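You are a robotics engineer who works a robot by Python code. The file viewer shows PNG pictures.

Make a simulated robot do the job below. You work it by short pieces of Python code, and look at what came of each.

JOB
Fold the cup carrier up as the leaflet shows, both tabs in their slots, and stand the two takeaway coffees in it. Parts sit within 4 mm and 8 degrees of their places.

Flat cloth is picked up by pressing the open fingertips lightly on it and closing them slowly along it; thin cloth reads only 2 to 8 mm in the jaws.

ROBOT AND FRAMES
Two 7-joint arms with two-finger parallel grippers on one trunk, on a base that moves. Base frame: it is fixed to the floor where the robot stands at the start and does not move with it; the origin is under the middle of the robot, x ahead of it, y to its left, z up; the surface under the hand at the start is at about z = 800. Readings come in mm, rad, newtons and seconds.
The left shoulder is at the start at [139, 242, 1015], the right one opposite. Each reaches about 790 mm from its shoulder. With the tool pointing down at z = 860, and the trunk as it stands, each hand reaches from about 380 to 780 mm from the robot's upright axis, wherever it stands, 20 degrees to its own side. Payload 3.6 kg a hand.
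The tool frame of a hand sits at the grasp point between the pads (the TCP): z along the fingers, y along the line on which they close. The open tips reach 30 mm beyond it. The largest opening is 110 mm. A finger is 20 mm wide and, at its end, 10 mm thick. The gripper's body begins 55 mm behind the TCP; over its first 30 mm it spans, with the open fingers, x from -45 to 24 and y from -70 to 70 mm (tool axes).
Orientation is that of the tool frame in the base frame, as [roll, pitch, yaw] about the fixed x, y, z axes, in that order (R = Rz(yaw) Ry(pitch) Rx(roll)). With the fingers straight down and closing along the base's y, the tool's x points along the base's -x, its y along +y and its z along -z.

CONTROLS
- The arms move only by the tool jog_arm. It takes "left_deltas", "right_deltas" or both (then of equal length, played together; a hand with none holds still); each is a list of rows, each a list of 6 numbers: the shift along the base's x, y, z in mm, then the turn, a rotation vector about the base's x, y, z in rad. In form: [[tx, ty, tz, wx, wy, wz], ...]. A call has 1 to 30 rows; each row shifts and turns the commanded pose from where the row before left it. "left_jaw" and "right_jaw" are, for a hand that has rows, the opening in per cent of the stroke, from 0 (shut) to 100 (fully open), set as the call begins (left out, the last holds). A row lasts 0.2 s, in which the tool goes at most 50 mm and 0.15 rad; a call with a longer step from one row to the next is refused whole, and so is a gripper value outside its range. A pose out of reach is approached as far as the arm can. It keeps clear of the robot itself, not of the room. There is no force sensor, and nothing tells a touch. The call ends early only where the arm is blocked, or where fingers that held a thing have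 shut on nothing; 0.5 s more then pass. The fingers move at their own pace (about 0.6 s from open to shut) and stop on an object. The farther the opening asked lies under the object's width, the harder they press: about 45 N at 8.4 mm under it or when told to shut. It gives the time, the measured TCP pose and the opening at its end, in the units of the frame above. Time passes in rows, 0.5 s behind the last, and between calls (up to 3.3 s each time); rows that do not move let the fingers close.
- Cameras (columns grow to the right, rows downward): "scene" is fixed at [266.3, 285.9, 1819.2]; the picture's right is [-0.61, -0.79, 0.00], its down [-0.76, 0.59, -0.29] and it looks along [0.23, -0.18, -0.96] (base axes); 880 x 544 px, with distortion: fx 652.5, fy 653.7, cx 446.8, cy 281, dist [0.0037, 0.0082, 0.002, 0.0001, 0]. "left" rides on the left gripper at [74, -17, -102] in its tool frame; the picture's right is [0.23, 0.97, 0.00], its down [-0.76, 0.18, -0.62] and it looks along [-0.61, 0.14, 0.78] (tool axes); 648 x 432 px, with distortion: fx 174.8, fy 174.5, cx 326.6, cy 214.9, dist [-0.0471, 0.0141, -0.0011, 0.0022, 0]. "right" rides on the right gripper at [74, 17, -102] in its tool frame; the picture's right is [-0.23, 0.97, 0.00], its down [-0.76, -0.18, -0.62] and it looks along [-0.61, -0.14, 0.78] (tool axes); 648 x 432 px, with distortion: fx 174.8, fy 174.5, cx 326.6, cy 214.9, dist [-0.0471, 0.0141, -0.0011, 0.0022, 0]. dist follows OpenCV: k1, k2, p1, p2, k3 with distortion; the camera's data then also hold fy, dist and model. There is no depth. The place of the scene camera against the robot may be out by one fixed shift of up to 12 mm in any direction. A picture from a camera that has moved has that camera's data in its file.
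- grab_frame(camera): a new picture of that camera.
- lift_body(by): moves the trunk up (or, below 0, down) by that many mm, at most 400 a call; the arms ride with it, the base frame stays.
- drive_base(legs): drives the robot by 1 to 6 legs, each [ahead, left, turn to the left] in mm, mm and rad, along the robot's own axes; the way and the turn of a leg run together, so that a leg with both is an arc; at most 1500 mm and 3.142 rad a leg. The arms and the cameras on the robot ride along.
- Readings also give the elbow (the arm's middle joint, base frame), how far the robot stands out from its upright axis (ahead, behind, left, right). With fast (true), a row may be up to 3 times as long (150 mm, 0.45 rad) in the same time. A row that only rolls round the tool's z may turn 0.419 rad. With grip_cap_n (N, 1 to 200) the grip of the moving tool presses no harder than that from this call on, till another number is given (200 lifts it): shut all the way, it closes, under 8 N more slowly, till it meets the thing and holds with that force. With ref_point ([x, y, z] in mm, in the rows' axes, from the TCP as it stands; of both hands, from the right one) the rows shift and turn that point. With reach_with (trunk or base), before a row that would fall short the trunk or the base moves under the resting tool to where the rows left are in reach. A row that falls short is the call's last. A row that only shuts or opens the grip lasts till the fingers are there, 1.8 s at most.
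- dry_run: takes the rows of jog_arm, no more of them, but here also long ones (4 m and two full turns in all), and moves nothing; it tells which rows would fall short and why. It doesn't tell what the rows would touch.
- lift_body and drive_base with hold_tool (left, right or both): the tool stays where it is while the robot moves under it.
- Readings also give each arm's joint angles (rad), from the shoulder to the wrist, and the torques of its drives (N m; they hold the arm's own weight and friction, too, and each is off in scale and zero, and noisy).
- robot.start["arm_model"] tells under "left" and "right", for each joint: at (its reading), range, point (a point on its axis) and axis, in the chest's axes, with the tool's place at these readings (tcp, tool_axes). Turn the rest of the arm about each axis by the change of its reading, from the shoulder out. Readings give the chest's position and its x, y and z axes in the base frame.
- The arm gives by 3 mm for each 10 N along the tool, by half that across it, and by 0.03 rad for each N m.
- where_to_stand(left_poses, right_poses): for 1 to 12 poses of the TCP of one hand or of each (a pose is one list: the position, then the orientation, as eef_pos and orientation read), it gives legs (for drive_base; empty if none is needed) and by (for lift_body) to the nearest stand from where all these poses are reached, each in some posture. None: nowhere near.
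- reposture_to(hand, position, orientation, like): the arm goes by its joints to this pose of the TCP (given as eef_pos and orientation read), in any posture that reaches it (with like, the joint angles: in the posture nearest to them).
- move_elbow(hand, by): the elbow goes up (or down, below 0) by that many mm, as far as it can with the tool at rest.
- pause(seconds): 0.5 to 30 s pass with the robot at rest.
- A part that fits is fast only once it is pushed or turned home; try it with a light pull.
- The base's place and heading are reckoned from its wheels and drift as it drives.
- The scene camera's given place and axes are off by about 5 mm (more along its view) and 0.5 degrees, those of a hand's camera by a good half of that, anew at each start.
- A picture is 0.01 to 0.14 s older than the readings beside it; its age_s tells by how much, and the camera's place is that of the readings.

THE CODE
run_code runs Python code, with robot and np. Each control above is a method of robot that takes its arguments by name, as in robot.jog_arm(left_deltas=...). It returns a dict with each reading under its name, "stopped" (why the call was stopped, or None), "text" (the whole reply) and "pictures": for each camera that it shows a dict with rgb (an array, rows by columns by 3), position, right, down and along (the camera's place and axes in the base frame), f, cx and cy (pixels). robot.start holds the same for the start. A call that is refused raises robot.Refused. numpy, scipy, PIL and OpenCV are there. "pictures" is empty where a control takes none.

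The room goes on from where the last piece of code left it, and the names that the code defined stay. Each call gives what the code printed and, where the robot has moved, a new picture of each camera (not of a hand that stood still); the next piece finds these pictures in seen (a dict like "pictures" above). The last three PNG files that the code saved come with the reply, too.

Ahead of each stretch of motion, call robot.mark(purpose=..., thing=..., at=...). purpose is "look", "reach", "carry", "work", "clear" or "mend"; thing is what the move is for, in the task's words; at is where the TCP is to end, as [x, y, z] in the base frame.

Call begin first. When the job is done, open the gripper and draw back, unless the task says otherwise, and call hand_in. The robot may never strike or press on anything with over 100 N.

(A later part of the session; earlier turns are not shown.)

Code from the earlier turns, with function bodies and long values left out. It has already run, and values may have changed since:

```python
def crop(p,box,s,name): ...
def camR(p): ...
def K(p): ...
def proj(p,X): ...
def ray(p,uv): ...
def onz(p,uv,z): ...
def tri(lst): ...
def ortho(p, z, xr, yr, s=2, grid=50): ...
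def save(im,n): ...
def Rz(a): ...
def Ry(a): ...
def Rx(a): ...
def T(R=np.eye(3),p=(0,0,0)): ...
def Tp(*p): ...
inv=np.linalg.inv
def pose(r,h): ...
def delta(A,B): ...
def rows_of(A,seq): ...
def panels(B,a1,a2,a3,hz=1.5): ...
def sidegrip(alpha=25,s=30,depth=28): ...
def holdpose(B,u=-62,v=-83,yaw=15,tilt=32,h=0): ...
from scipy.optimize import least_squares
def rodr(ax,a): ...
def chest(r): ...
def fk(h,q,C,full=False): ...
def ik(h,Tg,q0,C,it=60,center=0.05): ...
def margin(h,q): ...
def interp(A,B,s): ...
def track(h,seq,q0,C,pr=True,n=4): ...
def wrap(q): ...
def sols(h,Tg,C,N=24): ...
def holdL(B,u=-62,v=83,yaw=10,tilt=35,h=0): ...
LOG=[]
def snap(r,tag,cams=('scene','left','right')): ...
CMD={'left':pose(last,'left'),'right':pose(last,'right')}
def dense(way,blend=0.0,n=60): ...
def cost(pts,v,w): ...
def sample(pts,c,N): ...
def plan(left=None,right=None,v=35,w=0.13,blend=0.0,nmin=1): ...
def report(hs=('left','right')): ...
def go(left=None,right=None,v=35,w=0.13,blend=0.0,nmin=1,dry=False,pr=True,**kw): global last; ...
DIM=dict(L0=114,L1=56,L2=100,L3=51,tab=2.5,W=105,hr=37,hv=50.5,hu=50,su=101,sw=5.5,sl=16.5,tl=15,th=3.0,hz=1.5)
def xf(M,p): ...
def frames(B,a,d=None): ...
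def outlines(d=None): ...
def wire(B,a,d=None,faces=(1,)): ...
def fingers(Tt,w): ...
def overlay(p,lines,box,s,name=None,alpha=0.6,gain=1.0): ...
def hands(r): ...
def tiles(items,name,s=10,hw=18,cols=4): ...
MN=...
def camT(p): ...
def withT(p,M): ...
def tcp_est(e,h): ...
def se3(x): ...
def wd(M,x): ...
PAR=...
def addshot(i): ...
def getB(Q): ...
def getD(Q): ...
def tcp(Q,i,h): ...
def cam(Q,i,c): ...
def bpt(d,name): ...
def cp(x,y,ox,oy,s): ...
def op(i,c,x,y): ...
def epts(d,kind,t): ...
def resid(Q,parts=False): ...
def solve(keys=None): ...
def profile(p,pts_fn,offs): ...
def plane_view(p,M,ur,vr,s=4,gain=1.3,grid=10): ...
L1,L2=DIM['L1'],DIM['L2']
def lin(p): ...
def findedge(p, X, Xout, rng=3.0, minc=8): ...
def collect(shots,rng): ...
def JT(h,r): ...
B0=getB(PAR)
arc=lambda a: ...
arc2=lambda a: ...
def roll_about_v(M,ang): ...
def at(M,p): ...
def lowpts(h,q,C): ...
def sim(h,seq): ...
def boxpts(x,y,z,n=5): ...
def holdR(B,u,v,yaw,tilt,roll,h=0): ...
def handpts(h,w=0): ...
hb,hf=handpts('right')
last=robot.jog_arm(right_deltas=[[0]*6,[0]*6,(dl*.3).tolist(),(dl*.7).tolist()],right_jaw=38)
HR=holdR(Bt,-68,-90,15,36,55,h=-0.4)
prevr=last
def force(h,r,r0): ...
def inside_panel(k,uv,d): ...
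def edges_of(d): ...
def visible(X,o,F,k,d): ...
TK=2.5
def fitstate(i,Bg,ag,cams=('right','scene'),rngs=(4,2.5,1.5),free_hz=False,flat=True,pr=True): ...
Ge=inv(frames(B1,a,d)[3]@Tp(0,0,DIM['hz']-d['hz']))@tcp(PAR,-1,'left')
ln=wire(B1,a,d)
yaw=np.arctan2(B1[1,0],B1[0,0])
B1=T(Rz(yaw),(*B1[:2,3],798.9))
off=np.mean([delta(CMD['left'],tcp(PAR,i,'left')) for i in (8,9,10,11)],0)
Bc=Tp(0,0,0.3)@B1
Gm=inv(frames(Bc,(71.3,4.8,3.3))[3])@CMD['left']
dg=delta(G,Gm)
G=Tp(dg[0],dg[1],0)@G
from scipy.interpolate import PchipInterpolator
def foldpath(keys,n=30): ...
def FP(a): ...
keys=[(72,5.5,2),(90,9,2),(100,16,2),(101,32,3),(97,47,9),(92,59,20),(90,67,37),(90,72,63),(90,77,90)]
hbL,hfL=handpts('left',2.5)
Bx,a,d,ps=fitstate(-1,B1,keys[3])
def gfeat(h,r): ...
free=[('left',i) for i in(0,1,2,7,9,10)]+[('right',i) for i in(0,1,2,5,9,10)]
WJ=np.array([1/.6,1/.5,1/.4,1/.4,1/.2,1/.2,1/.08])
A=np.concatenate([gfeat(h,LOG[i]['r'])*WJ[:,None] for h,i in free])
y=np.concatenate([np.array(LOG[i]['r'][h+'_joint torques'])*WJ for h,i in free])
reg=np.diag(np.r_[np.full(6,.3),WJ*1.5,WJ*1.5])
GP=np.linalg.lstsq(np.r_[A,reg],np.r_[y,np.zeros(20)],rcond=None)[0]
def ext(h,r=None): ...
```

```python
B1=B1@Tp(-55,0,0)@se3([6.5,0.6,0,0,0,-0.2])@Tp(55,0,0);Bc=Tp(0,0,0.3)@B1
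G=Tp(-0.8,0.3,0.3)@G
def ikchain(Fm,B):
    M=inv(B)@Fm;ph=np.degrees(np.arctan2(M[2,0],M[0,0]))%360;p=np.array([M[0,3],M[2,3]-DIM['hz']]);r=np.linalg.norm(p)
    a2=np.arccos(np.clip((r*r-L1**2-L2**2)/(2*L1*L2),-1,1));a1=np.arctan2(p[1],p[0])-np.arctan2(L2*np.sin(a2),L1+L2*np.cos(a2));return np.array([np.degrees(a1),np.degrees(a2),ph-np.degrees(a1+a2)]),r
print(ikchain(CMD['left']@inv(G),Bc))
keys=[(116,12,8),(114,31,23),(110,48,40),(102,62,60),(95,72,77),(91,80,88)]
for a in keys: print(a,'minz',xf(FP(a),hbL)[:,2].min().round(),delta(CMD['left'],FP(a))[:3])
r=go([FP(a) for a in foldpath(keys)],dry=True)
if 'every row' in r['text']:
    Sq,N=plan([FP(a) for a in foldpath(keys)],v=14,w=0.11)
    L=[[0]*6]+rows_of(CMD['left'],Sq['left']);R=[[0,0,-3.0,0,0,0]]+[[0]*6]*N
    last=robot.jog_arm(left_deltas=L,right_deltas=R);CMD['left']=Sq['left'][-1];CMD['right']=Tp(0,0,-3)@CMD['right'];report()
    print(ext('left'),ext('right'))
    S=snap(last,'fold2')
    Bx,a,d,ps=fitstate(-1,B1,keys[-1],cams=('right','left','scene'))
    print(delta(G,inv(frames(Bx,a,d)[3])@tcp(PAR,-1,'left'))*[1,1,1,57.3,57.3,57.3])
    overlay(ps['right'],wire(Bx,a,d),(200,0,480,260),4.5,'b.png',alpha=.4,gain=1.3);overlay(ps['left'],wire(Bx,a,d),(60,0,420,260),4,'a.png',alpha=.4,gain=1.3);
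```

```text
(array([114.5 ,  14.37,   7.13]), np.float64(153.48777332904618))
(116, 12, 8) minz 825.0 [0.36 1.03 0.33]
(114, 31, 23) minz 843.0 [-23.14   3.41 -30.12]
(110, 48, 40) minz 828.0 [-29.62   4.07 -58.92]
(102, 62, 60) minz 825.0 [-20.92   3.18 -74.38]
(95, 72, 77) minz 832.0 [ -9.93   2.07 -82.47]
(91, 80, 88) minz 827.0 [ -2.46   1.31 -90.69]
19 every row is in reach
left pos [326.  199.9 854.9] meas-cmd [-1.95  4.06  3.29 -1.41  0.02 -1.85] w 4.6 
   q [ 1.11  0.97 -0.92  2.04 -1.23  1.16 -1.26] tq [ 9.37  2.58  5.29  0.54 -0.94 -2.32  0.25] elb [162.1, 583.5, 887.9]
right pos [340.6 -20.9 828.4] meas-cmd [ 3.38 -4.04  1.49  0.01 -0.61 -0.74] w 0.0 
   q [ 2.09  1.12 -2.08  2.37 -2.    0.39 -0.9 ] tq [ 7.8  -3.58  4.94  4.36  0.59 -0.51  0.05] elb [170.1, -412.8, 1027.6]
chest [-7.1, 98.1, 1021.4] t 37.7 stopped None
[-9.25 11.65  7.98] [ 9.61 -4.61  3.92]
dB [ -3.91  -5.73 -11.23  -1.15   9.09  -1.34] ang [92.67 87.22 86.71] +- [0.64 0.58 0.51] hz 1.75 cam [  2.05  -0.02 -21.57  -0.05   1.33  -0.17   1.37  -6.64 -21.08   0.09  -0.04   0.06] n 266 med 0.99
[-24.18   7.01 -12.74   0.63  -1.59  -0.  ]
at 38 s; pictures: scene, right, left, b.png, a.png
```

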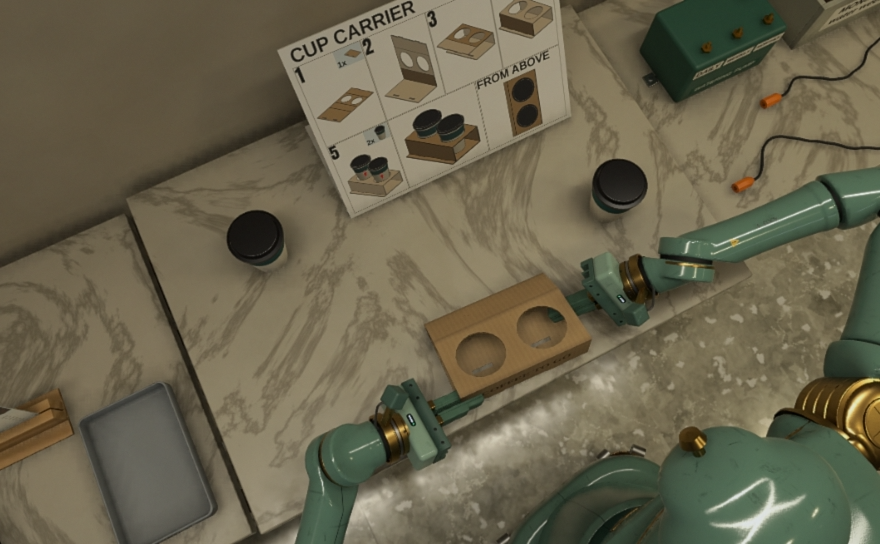

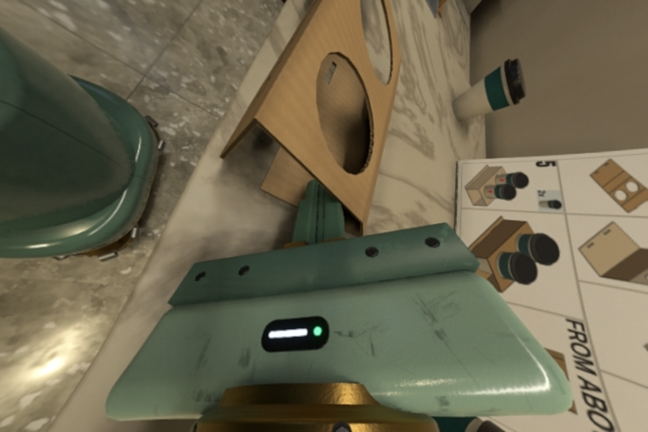

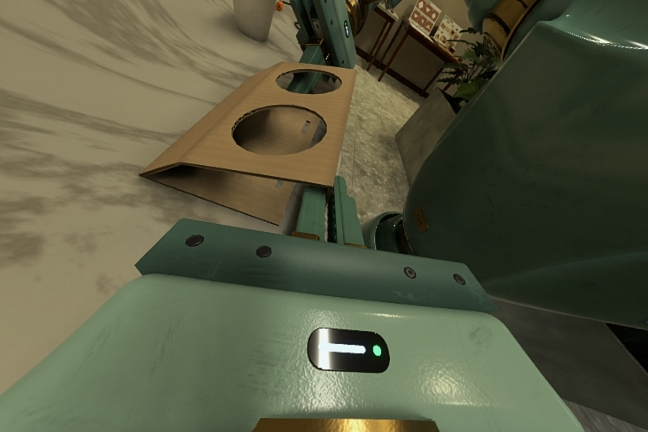

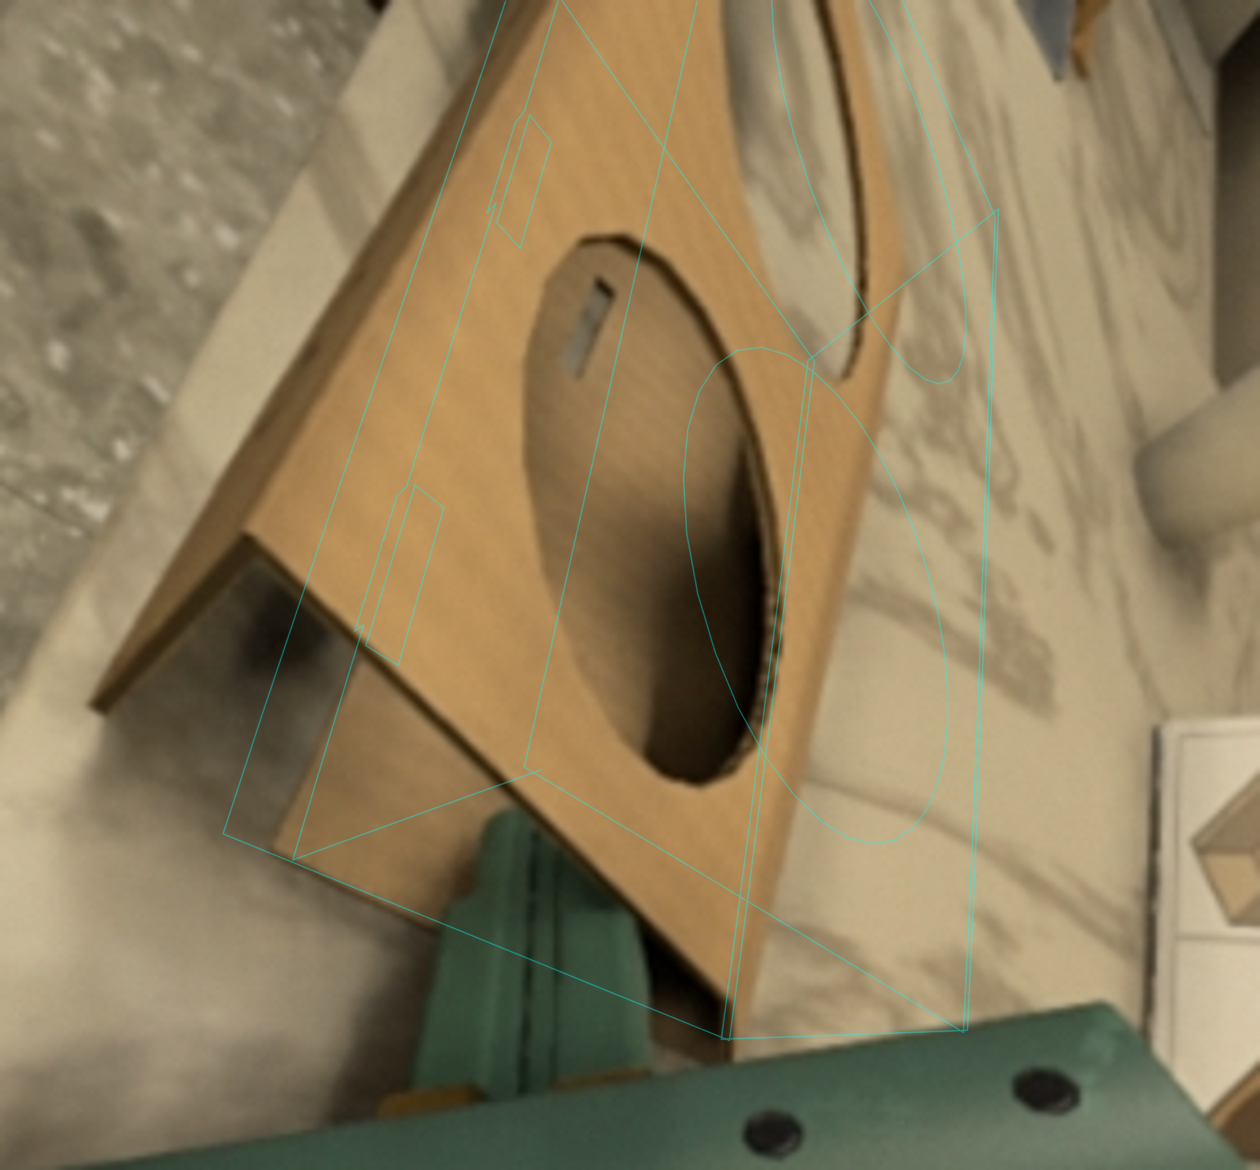

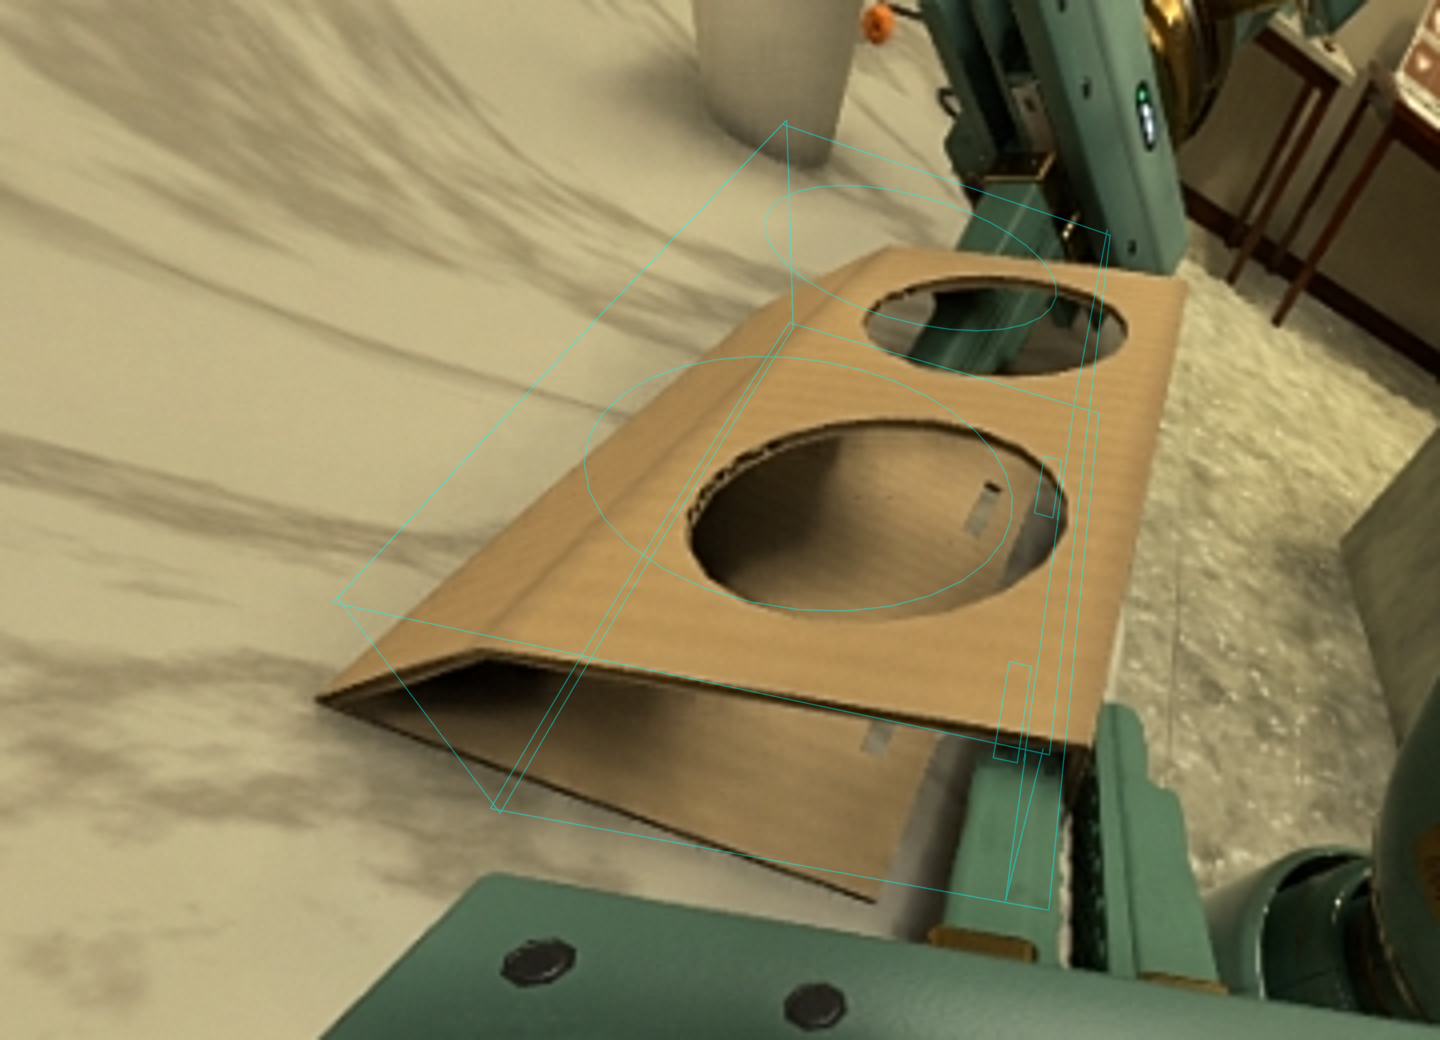

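```python
def cpt(F,name,d=None):
    d=d or DIM;s=1 if name[-1]=='L' else -1;W=d['W']*s
    k,p={'N':(0,(-d['L0'],W,1.25)),'S':(0,(-d['su'],s*d['hv'],1.25)),'C1':(1,(0,W,0)),'C2':(2,(0,W,-1.25)),'C3':(3,(-1.0,W,-1.25)),'E':(3,(d['L3'],W,0))}[name[:-1]]
    return xf(F[k],p)
def fitman(i,obs,Bg,ag,flat=False):
    ps={c:cam(PAR,i,c) for c in('left','right','scene')}
    def un(x): return Bg@Tp(-55,0,0)@se3(x[:6])@Tp(55,0,0),x[6:]
    def res(x):
        B,a=un(x);F=frames(B,a);return np.concatenate([proj(ps[c],cpt(F,n))[0]-uv for c,n,uv in obs]+[x[2:5]*(3 if flat else .01)])
    r=least_squares(res,np.r_[np.zeros(6),ag],loss='soft_l1');print('man',r.x,'res',r.fun.round(1));return un(r.x)
obs=[('left',n,cp(x,y,60,0,4)) for n,x,y in[('C1L',320,698),('C2L',483,648),('C3L',1092,745),('NL',876,901),('C2R',888,246),('C3R',1186,282),('SR',982,511)]]+\
    [('right',n,cp(x,y,200,0,4.5)) for n,x,y in[('C3R',245,532),('ER',96,708),('NR',273,847),('SL',586,328),('C2R',733,1002)]]
Bx,a=fitman(-1,obs,B1,(130,30,90))
Bx,a,d,ps=fitstate(-1,Bx,a,cams=('right','left','scene'),flat=False,rngs=(2.5,1.5))
print('B rel',delta(np.eye(4),inv(B1)@Bx)*[1,1,1,57.3,57.3,57.3])
F=frames(Bx,a)
print('grip',delta(G,inv(F[3])@tcp(PAR,-1,'left'))*[1,1,1,57.3,57.3,57.3])
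for n in('N','C1','C2','C3','E'): print(n,xf(inv(B1),cpt(F,n+'L')),xf(inv(B1),cpt(F,n+'R')))
Mr=inv(Bx)@tcp(PAR,-1,'right');print('right tip corners in base',xf(Mr,[(x,y,30) for x in(-10,10) for y in(-10,10)]))
pf=xf(inv(F[2])@tcp(PAR,-1,'right'),np.r_[boxpts((-10,10),(-10,10),(0,30),12),boxpts((-10,10),(-15,15),(-55,3),20)]);pf=pf[pf[:,1]>-104.6];print('finger gap to deck',pf[:,2].min())
pb=xf(inv(F[2])@tcp(PAR,-1,'right'),hb);print('body v max',pb[pb[:,1].argmax()])
overlay(ps['right'],wire(Bx,a,d),(200,0,480,260),4.5,'b.png',alpha=.4,gain=1.3);overlay(ps['left'],wire(Bx,a,d),(60,0,420,260),4,'a.png',alpha=.4,gain=1.3);overlay(ps['scene'],wire(Bx,a,d),(360,220,680,470),4,'c.png',alpha=.4);
```

```text
man [ 18.46  -6.18  -0.53   0.02   0.34  -7.52 137.05  22.11 100.06] res [-1.2  2.4 -1.8  0.9 -0.1 -0.3  0.1  0.1 -1.1 -0.2  0.2 -1.1 -0.7 -0.5 -0.7 -0.4 -0.6  1.8 -0.8  1.2 -0.1 -0.7 -0.1  0.2 -0.   0.   0. ]
dB [ 1.23 -0.82 -0.3   0.02 -0.07 -0.41] ang [136.98  22.58  99.45] +- [0.23 0.18 0.12] hz 1.75 cam [-0.33 -1.07 -0.2  -0.12 -0.04 -0.04  2.03 -0.62 -0.72  0.04 -0.   -0.05] n 825 med 0.19
B rel [ 19.05 -14.74  -1.09   0.03   0.26  -7.93]
grip [-1.99  0.21 -3.97 -5.69 -0.44 -2.53]
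N [[-79.39 104.6    2.45]] [[-108.25 -102.62    2.41]]
C1 [[33.49 88.87  0.68]] [[   4.63 -118.35    0.64]]
C2 [[-5.66 94.32 39.48]] [[ -34.52 -112.9    39.45]]
C3 [[-99.49 107.39  74.78]] [[-128.35  -99.84   74.75]]
E [[-108.67  108.67   21.75]] [[-137.54  -98.55   21.71]]
right tip corners in base [[-68.39 -89.96   2.33]
 [-55.91 -82.02  15.79]
 [-83.84 -81.1   11.42]
 [-71.37 -73.15  24.87]]
finger gap to deck 0.25536279394431105
body v max [  46.88 -116.54  -60.72]
at 38 s; pictures: b.png, a.png, c.png
```

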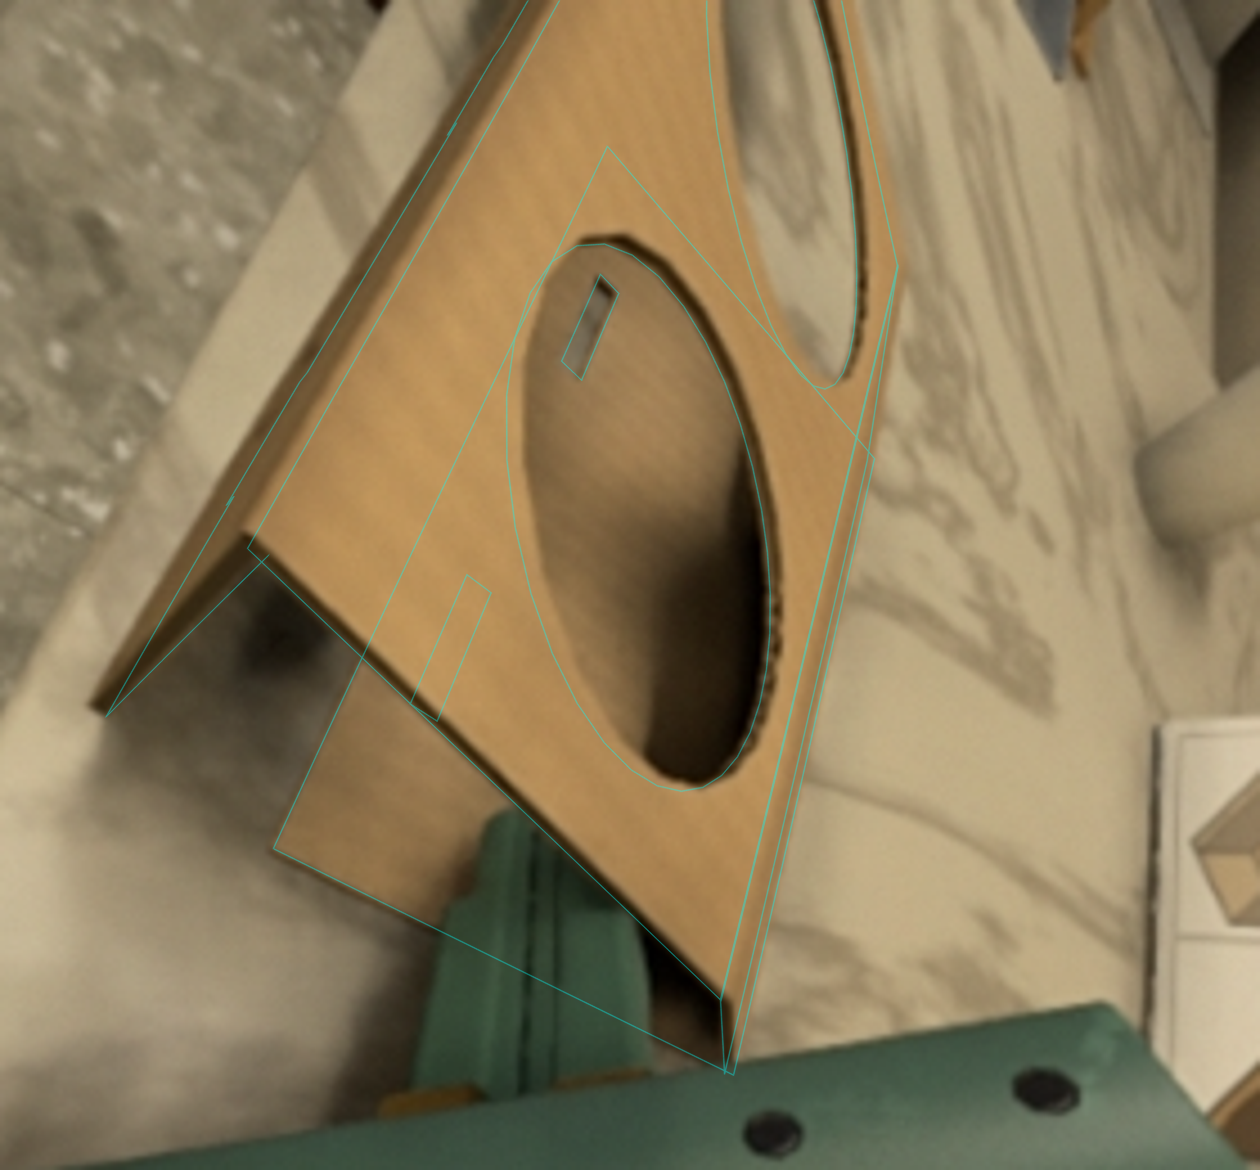

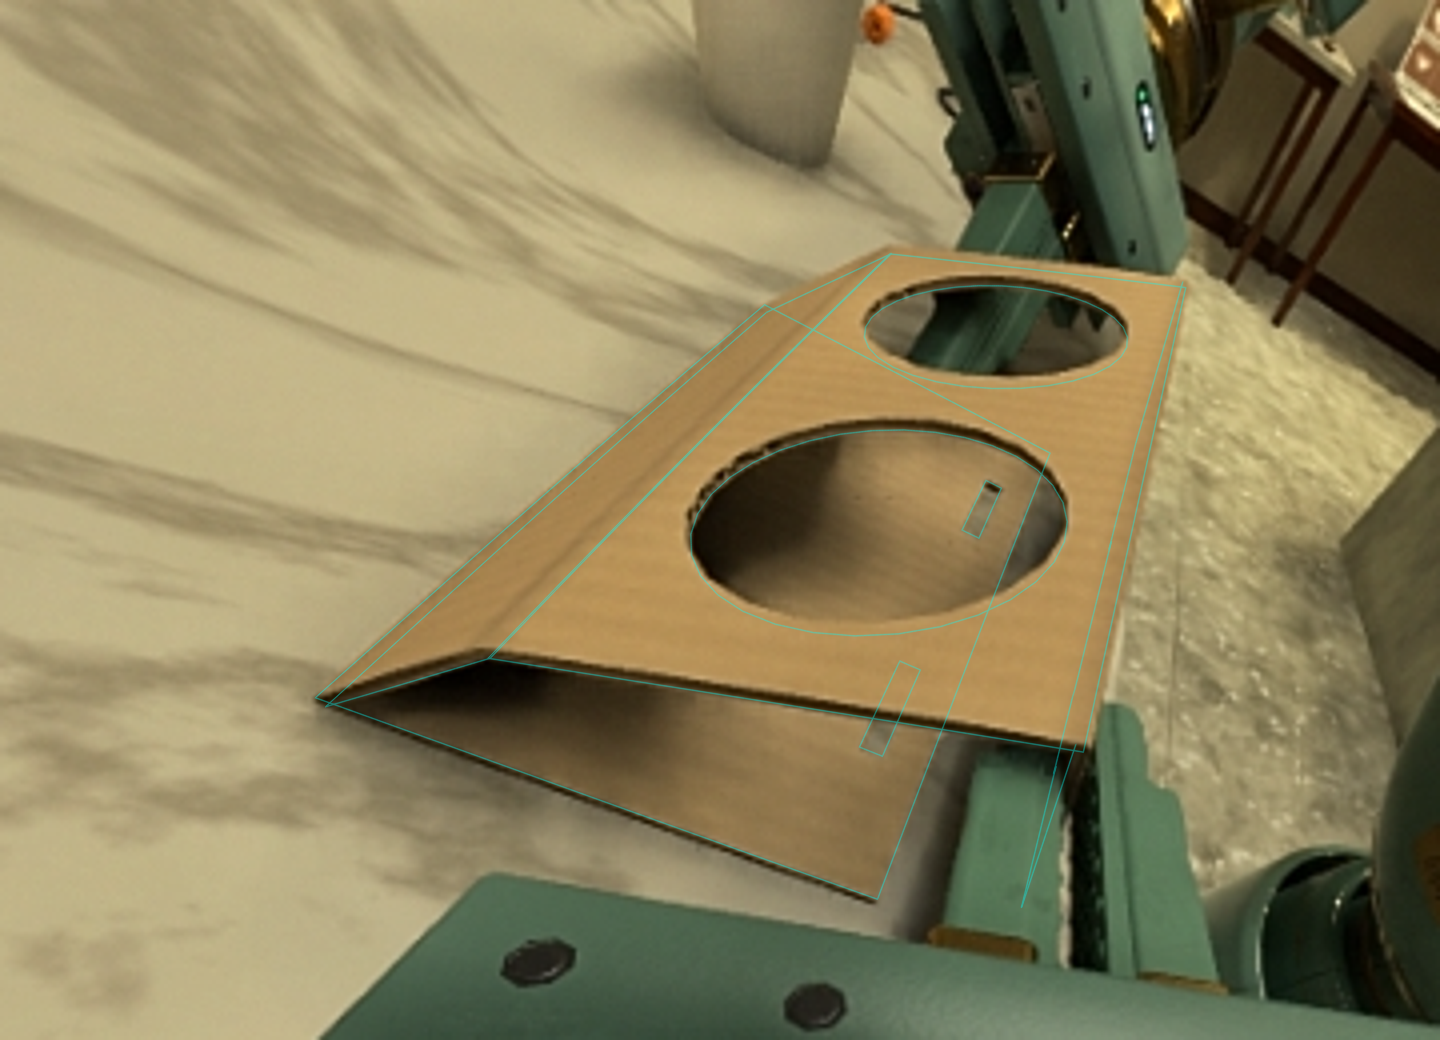

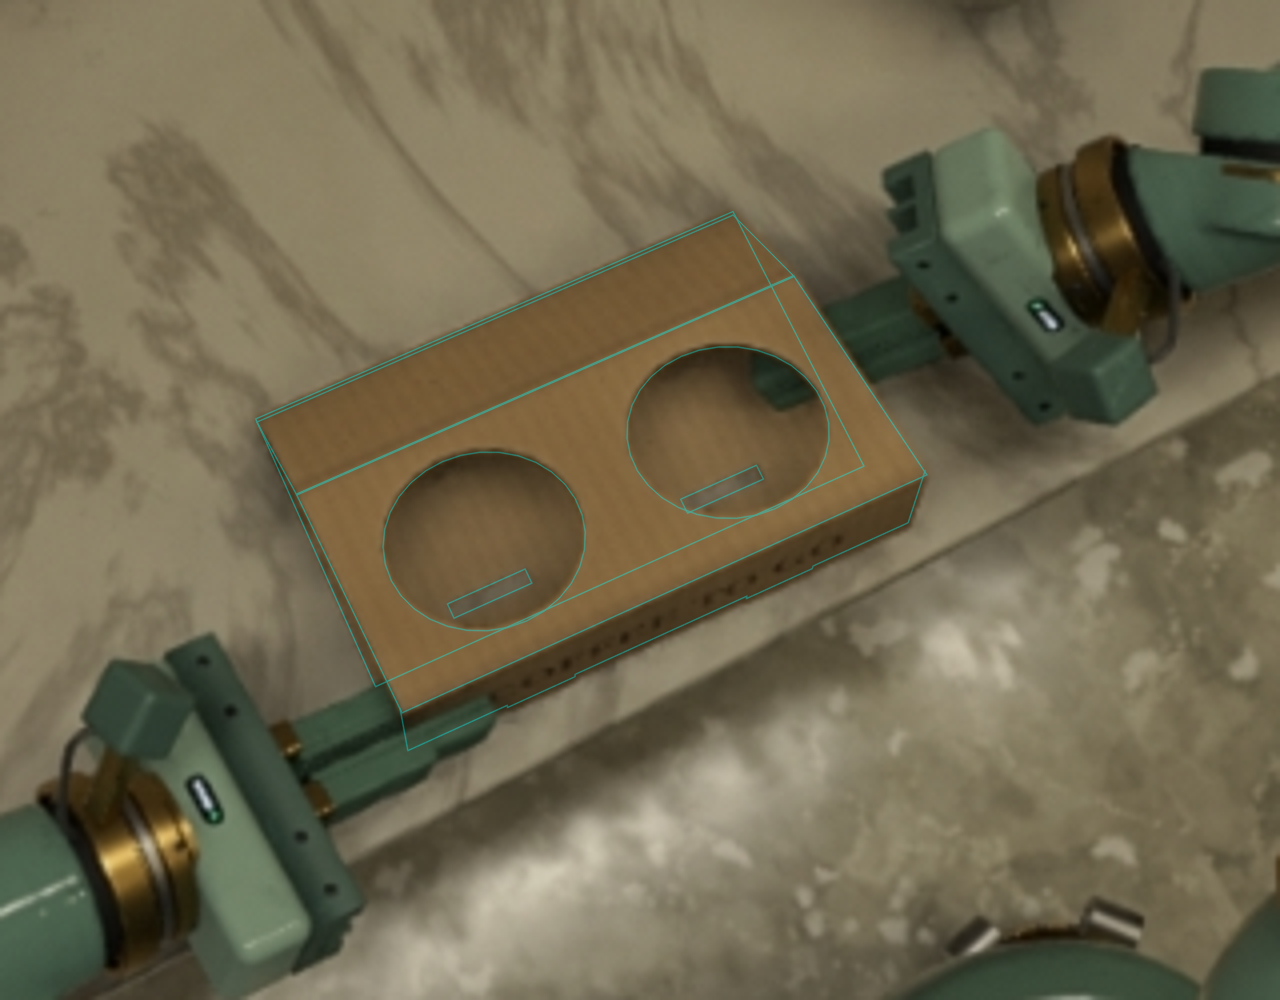

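```python
def flatB(B,z=798.7): return T(Rz(np.arctan2(B[1,0],B[0,0])),(*B[:2,3],z))
def inplane(Gm):
    z=Gm[:3,2];al=np.degrees(np.arctan2(z[0],-z[1]));tip=xf(Gm,(0,0,30))[0];print('alpha %.1f s %.1f depth %.1f'%(al,tip[0],105-tip[1]));return sidegrip(al,tip[0],105-tip[1])
B2=flatB(Bx);print(B2)
G=interp(inplane(inv(frames(Bx,a)[3])@camT(ps['left'])@inv(wd(MN['left'],PAR['m_left']))),inplane(inv(frames(Bx,a)[3])@tcp(PAR,-1,'left')),.4)
Bc=Tp(0,0,0.1)@B2
keys=[(137,20,101),(130,17,101),(110,15,100),(85,15,99)]
for k in keys: print(k,'minz',xf(FP(k),hbL)[:,2].min().round(),delta(CMD['left'],FP(k))*[1,1,1,57.3,57.3,57.3])
way=[FP(keys[0])]+[FP(k) for k in foldpath(keys,16)]
r=go(way,dry=True)
if 'every row' in r['text']:
    robot.mark(purpose='mend',thing='cup carrier',at=way[-1][:3,3].tolist())
    go(way,[Tp(0,0,-1.2)@CMD['right']],v=16,w=0.1,grip_cap_n=40)
    print(ext('left'),ext('right'))
    S=snap(last,'unfold')
    Bx,a,d,ps=fitstate(-1,B2,keys[-1],cams=('right','left','scene'),rngs=(8,5,2.5,1.5),flat=False)
    print(delta(G,inv(frames(Bx,a,d)[3])@tcp(PAR,-1,'left'))*[1,1,1,57.3,57.3,57.3])
    overlay(ps['right'],wire(Bx,a,d),(160,0,648,280),3,'b.png',alpha=.4,gain=1.3);overlay(ps['scene'],wire(Bx,a,d),(360,200,680,450),4,'c.png',alpha=.4);
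```

```text
[[  0.97   0.24   0.   437.25]
 [ -0.24   0.97  -0.    64.13]
 [ -0.     0.     1.   798.7 ]
 [  0.     0.     0.     1.  ]]
alpha 18.6 s 28.0 depth 27.9
alpha 18.5 s 27.6 depth 27.8
(137, 20, 101) minz 831.0 [ 2.48  3.07  7.41 -2.17  1.39 -7.45]
(130, 17, 101) minz 850.0 [12.17  0.7  28.31 -0.43 11.24 -7.22]
(110, 15, 100) minz 877.0 [47.96 -8.04 69.24  3.62 33.89 -6.54]
(85, 15, 99) minz 892.0 [105.35 -22.05  95.85   8.28  59.48  -5.53]
11 every row is in reach
rows 14
left pos [432.5 174.8 950.1] meas-cmd [-0.8   1.01  2.64  0.08  0.13 -0.86] w 2.1 
   q [ 1.56  0.54 -1.1   1.24 -1.09  1.87 -0.74] tq [15.62  0.04  6.09  1.79  0.62 -0.66 -0.1 ] elb [282.4, 476.9, 929.6]
right pos [339.7 -18.3 828.3] meas-cmd [ 2.48 -1.44  2.59  0.47 -0.72 -0.21] w 0.0 
   q [ 2.08  1.12 -2.07  2.37 -2.01  0.38 -0.89] tq [ 4.79 -2.07  2.28  0.17  0.12  1.19  0.08] elb [170.0, -411.6, 1027.2]
chest [-6.9, 97.8, 1021.4] t 41.0 stopped None
[-3.73  3.93  1.2 ] [ 2.82 -2.65 14.66]
dB [-0.22  2.99 -0.14 -0.01 -0.36 -0.76] ang [ 87.22  11.31 101.62] +- [0.32 0.29 0.3 ] hz 2.47 cam [-3.14  0.29 -0.72 -0.26 -0.57  0.05  2.82  0.14 -0.12  0.02 -0.18 -0.09] n 703 med 0.22
[ 1.29 -1.01 -1.56 -0.04  1.7   0.06]
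at 41 s; pictures: scene, left, b.png, c.png
```

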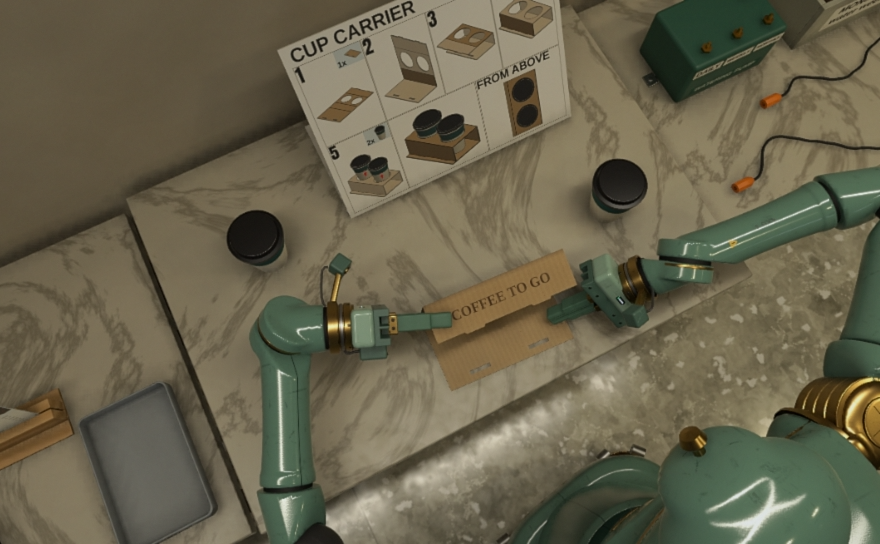

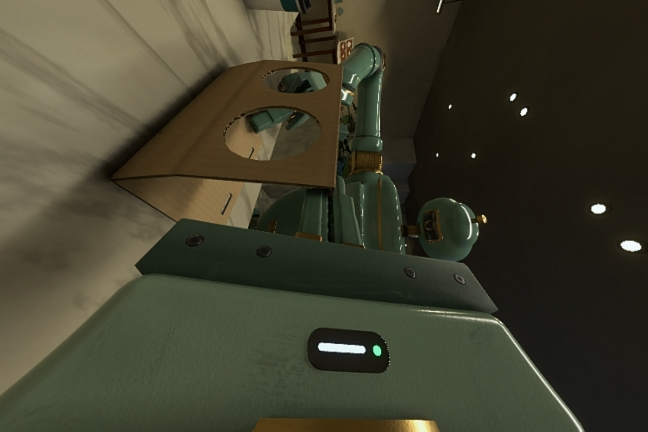

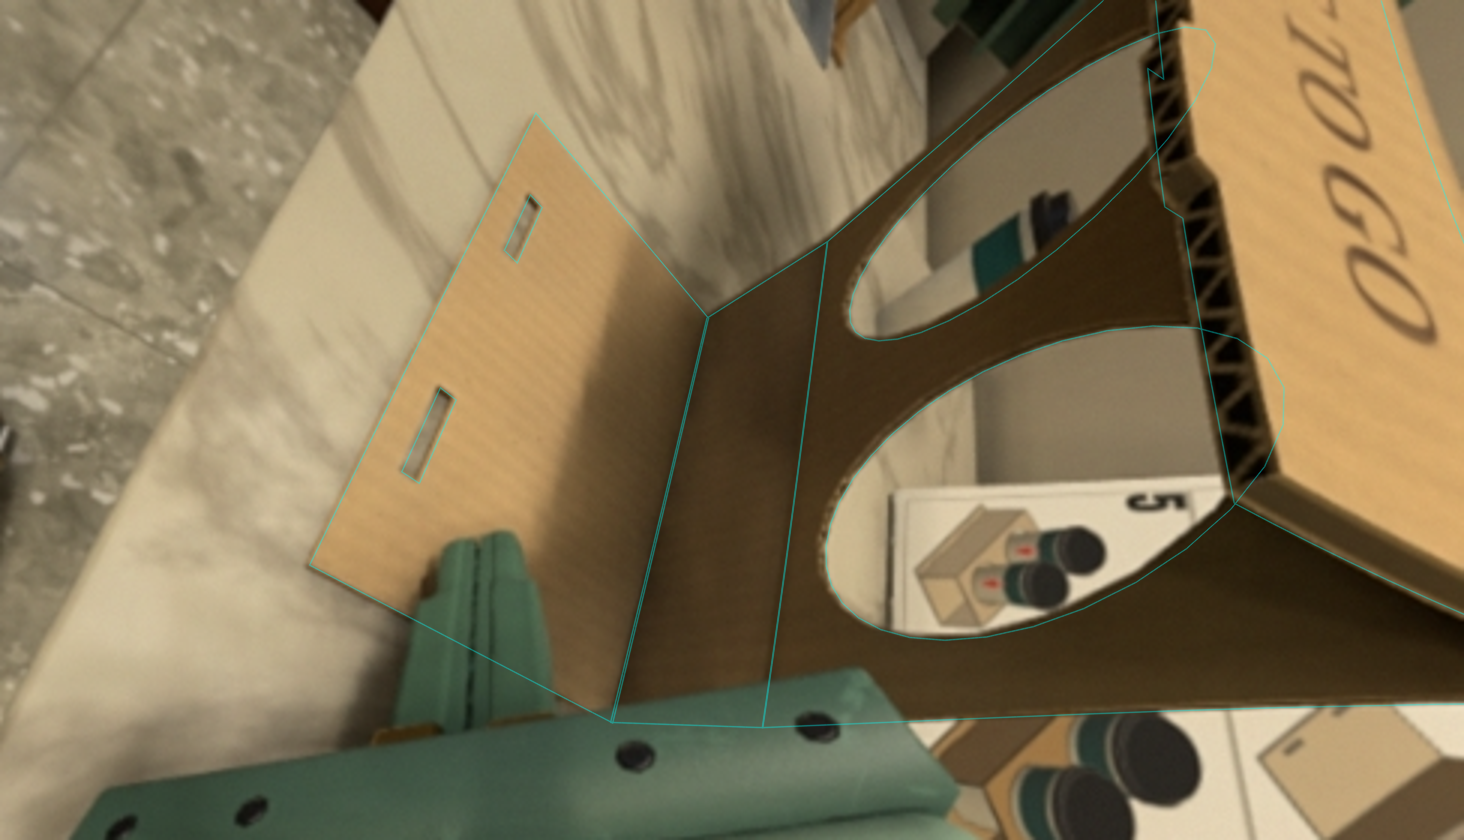

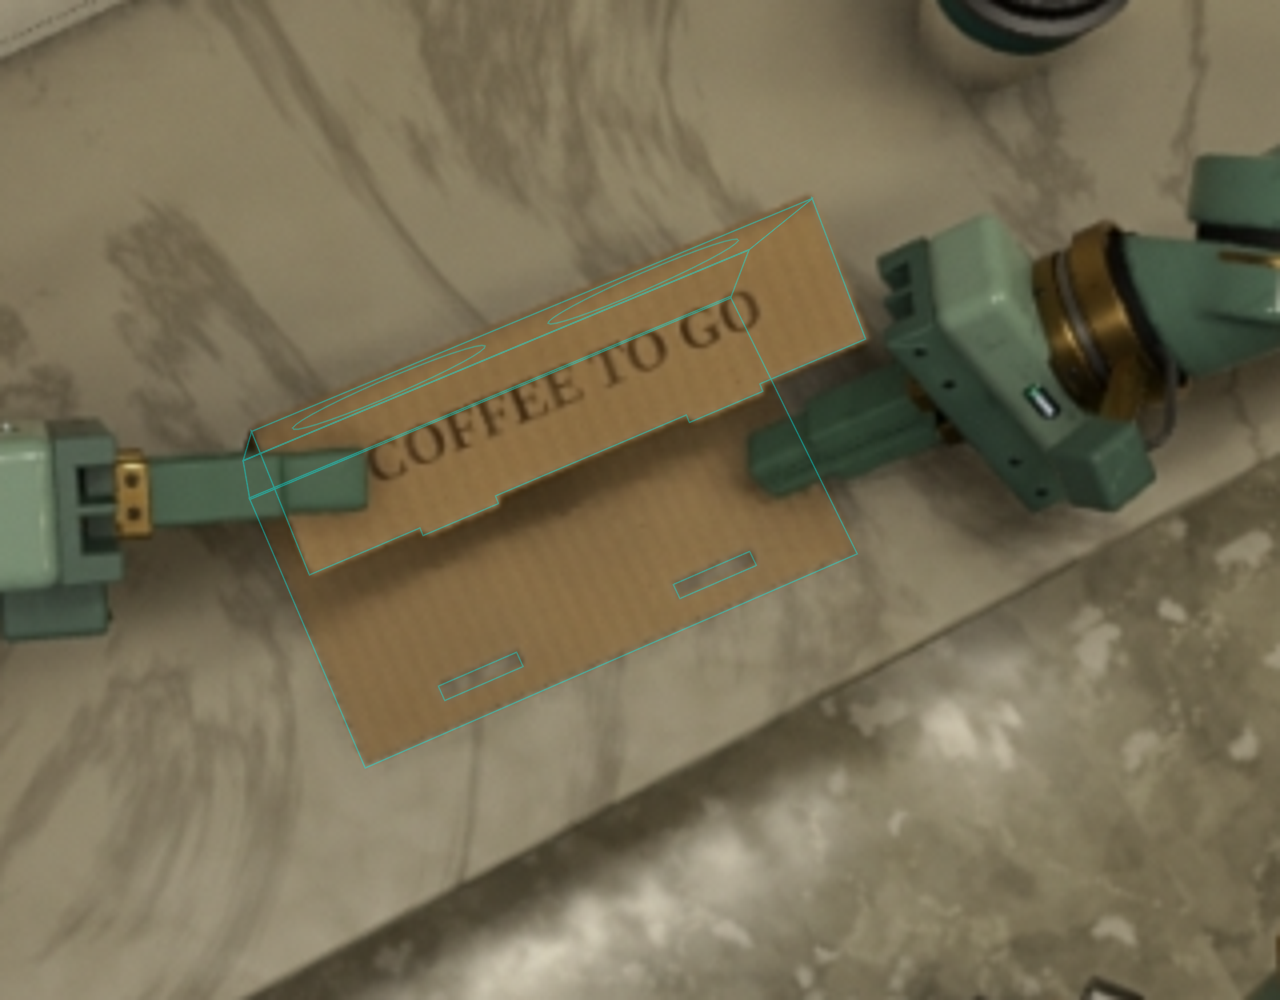

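```python
B2=flatB(Bx);Bc=Tp(0,0,0.1)@B2
def tcpv(ps,h): return camT(ps[h])@inv(wd(MN[h],PAR['m_'+h]))
FPTS=np.r_[boxpts((-10,10),(-10,10),(0,30),12),boxpts((-10,10),(-15,15),(-55,4),24)]
def finger_sec(Bx,ps):
    pf=xf(inv(Bx)@tcpv(ps,'right'),FPTS);return pf[pf[:,1]>-106][:,[0,2]]
sec=finger_sec(Bx,ps)
from scipy.spatial import ConvexHull
print(sec[ConvexHull(sec).vertices].round().tolist())
pb=xf(inv(Bx)@tcpv(ps,'right'),hb);print('body v max',pb[pb[:,1].argmax()],'min z',pb[:,2].min())
def clear(k):
    F=frames(np.eye(4),k);pts=np.r_[xf(F[3],[(s,0,0) for s in np.linspace(0,53,30)]),xf(F[2],[(s,0,0) for s in np.linspace(0,100,50)])][:,[0,2]]
    return np.linalg.norm(pts[:,None]-sec[None],axis=2).min()-1.25
def info(k):
    F=frames(np.eye(4),k);c3=F[3][:3,3];print(k,'psi %.0f'%np.degrees(np.arctan2(c3[2],c3[0])),'c3',c3[[0,2]],'tab',xf(F[3],(55.6,0,0))[0][[0,2]],'finger gap %.1f'%clear(k),'hand minz',xf(FP(k),hbL)[:,2].min().round())
for k in [(87,11,101),(70,40,98),(57,65,95),(50,90,92),(46,102,90),(40,104,88),(60,90,88),(70,85,88),(80,82,88),(90,80,88),(100,72,88),(104,70,90),(90,90,90),(85,95,85),(80,100,80),(77,103,77)]: info(k)
```

```text
[[-91.0, 22.0], [-86.0, 10.0], [-70.0, 1.0], [-58.0, 15.0], [-57.0, 33.0], [-58.0, 35.0], [-58.0, 37.0], [-66.0, 44.0], [-71.0, 48.0], [-74.0, 50.0], [-77.0, 47.0]]
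body v max [ -63.89 -118.34  111.31] min z 12.347250942884937
(87, 11, 101) psi 94 c3 [-11.   155.31] tab [-63.57 137.2 ] finger gap 63.0 hand minz 893.0
(70, 40, 98) psi 96 c3 [-15.32 147.03] tab [-64.41 120.92] finger gap 72.1 hand minz 884.0
(57, 65, 95) psi 100 c3 [-22.93 132.34] tab [-67.34  98.88] finger gap 50.1 hand minz 871.0
(50, 90, 92) psi 111 c3 [-41.09 107.89] tab [-75.32  64.08] finger gap 15.0 hand minz 853.0
(46, 102, 90) psi 116 c3 [-46.41  94.08] tab [-75.88  46.92] finger gap -0.7 hand minz 843.0
(40, 104, 88) psi 112 c3 [-38.6   95.64] tab [-72.83  51.83] finger gap 3.7 hand minz 841.0
(60, 90, 88) psi 121 c3 [-58.89  99.15] tab [-88.36  51.99] finger gap 11.3 hand minz 848.0
(70, 85, 88) psi 127 c3 [-71.58  95.47] tab [-96.82  45.93] finger gap 15.9 hand minz 847.0
(80, 82, 88) psi 135 c3 [-85.29  86.63] tab [-104.3    34.38] finger gap 16.6 hand minz 839.0
(90, 80, 88) psi 143 c3 [-98.19  73.96] tab [-109.75   19.58] finger gap 16.2 hand minz 827.0
(100, 72, 88) psi 147 c3 [-108.26   69.69] tab [-117.92   14.94] finger gap 13.7 hand minz 823.0
(104, 70, 90) psi 150 c3 [-112.44   65.44] tab [-118.25   10.15] finger gap 10.3 hand minz 820.0
(90, 90, 90) psi 150 c3 [-99.7   56.65] tab [-99.7    1.05] finger gap 5.6 hand minz 813.0
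(85, 95, 85) psi 149 c3 [-94.92  56.44] tab [-99.76   1.05] finger gap 5.4 hand minz 811.0
(80, 100, 80) psi 148 c3 [-90.17  55.82] tab [-99.82   1.06] finger gap 3.5 hand minz 809.0
(77, 103, 77) psi 148 c3 [-87.35  55.24] tab [-99.86   1.07] finger gap 2.3 hand minz 808.0
at 41 s; pictures: none, as the robot has not moved
```

```python
keys=[(86,14,101),(78,27,100),(71,40,99)]
way=[FP(k) for k in foldpath(keys,8)]
robot.mark(purpose='work',thing='cup carrier',at=FP((90,90,90))[:3,3].tolist())
go(way,v=5,w=0.06)
print(ext('left'),ext('right'))
def look(tag,Bg,ag,rngs=(8,5,2.5,1.5),cams=('right','left','scene'),rbox=(160,0,648,280),rs=3):
    global S,Bx,a,d,ps
    S=snap(last,tag)
    Bx,a,d,ps=fitstate(-1,Bg,ag,cams=cams,rngs=rngs,flat=False)
    print('grip',delta(G,inv(frames(Bx,a,d)[3])@tcpv(ps,'left'))*[1,1,1,57.3,57.3,57.3])
    overlay(ps['right'],wire(Bx,a,d),rbox,rs,'b.png',alpha=.4,gain=1.3);overlay(ps['left'],wire(Bx,a,d),(40,0,420,260),3.5,'a.png',alpha=.4,gain=1.3)
look('push1',B2,(74,35,100))
```

```text
rows 5
left pos [429.9 176.8 943. ] meas-cmd [-1.43 -0.25  6.62 -0.3  -0.36 -0.31] w 2.1 
   q [ 1.55  0.56 -1.08  1.28 -1.13  1.84 -0.9 ] tq [ 9.76  4.25  1.58 -0.97 -1.94 -0.73  0.05] elb [278.9, 482.0, 927.6]
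right pos [339.3 -18.1 828.4] meas-cmd [ 2.08 -1.24  2.69  0.58 -0.67 -0.3 ] w 0.0 
   q [ 2.08  1.11 -2.07  2.36 -2.02  0.37 -0.89] tq [ 4.74 -1.62  1.92  0.23  0.15  1.4   0.09] elb [171.0, -411.5, 1025.9]
chest [-8.0, 97.3, 1020.4] t 42.2 stopped None
[-3.41 -5.17 14.25] [ 3.97 -0.59 14.4 ]
dB [ 0.07 -0.2  -1.46 -0.01 -0.93 -0.1 ] ang [ 82.68  20.94 110.87] +- [0.27 0.29 0.33] hz 1.75 cam [-1.86  0.18 -2.45 -0.16 -0.13 -0.06  0.34 -0.07  0.67  0.09 -0.8   0.05] n 686 med 0.3
grip [-0.02 -0.43 -1.39 -0.    4.29  0.15]
at 42 s; pictures: scene, left, b.png, a.png
```

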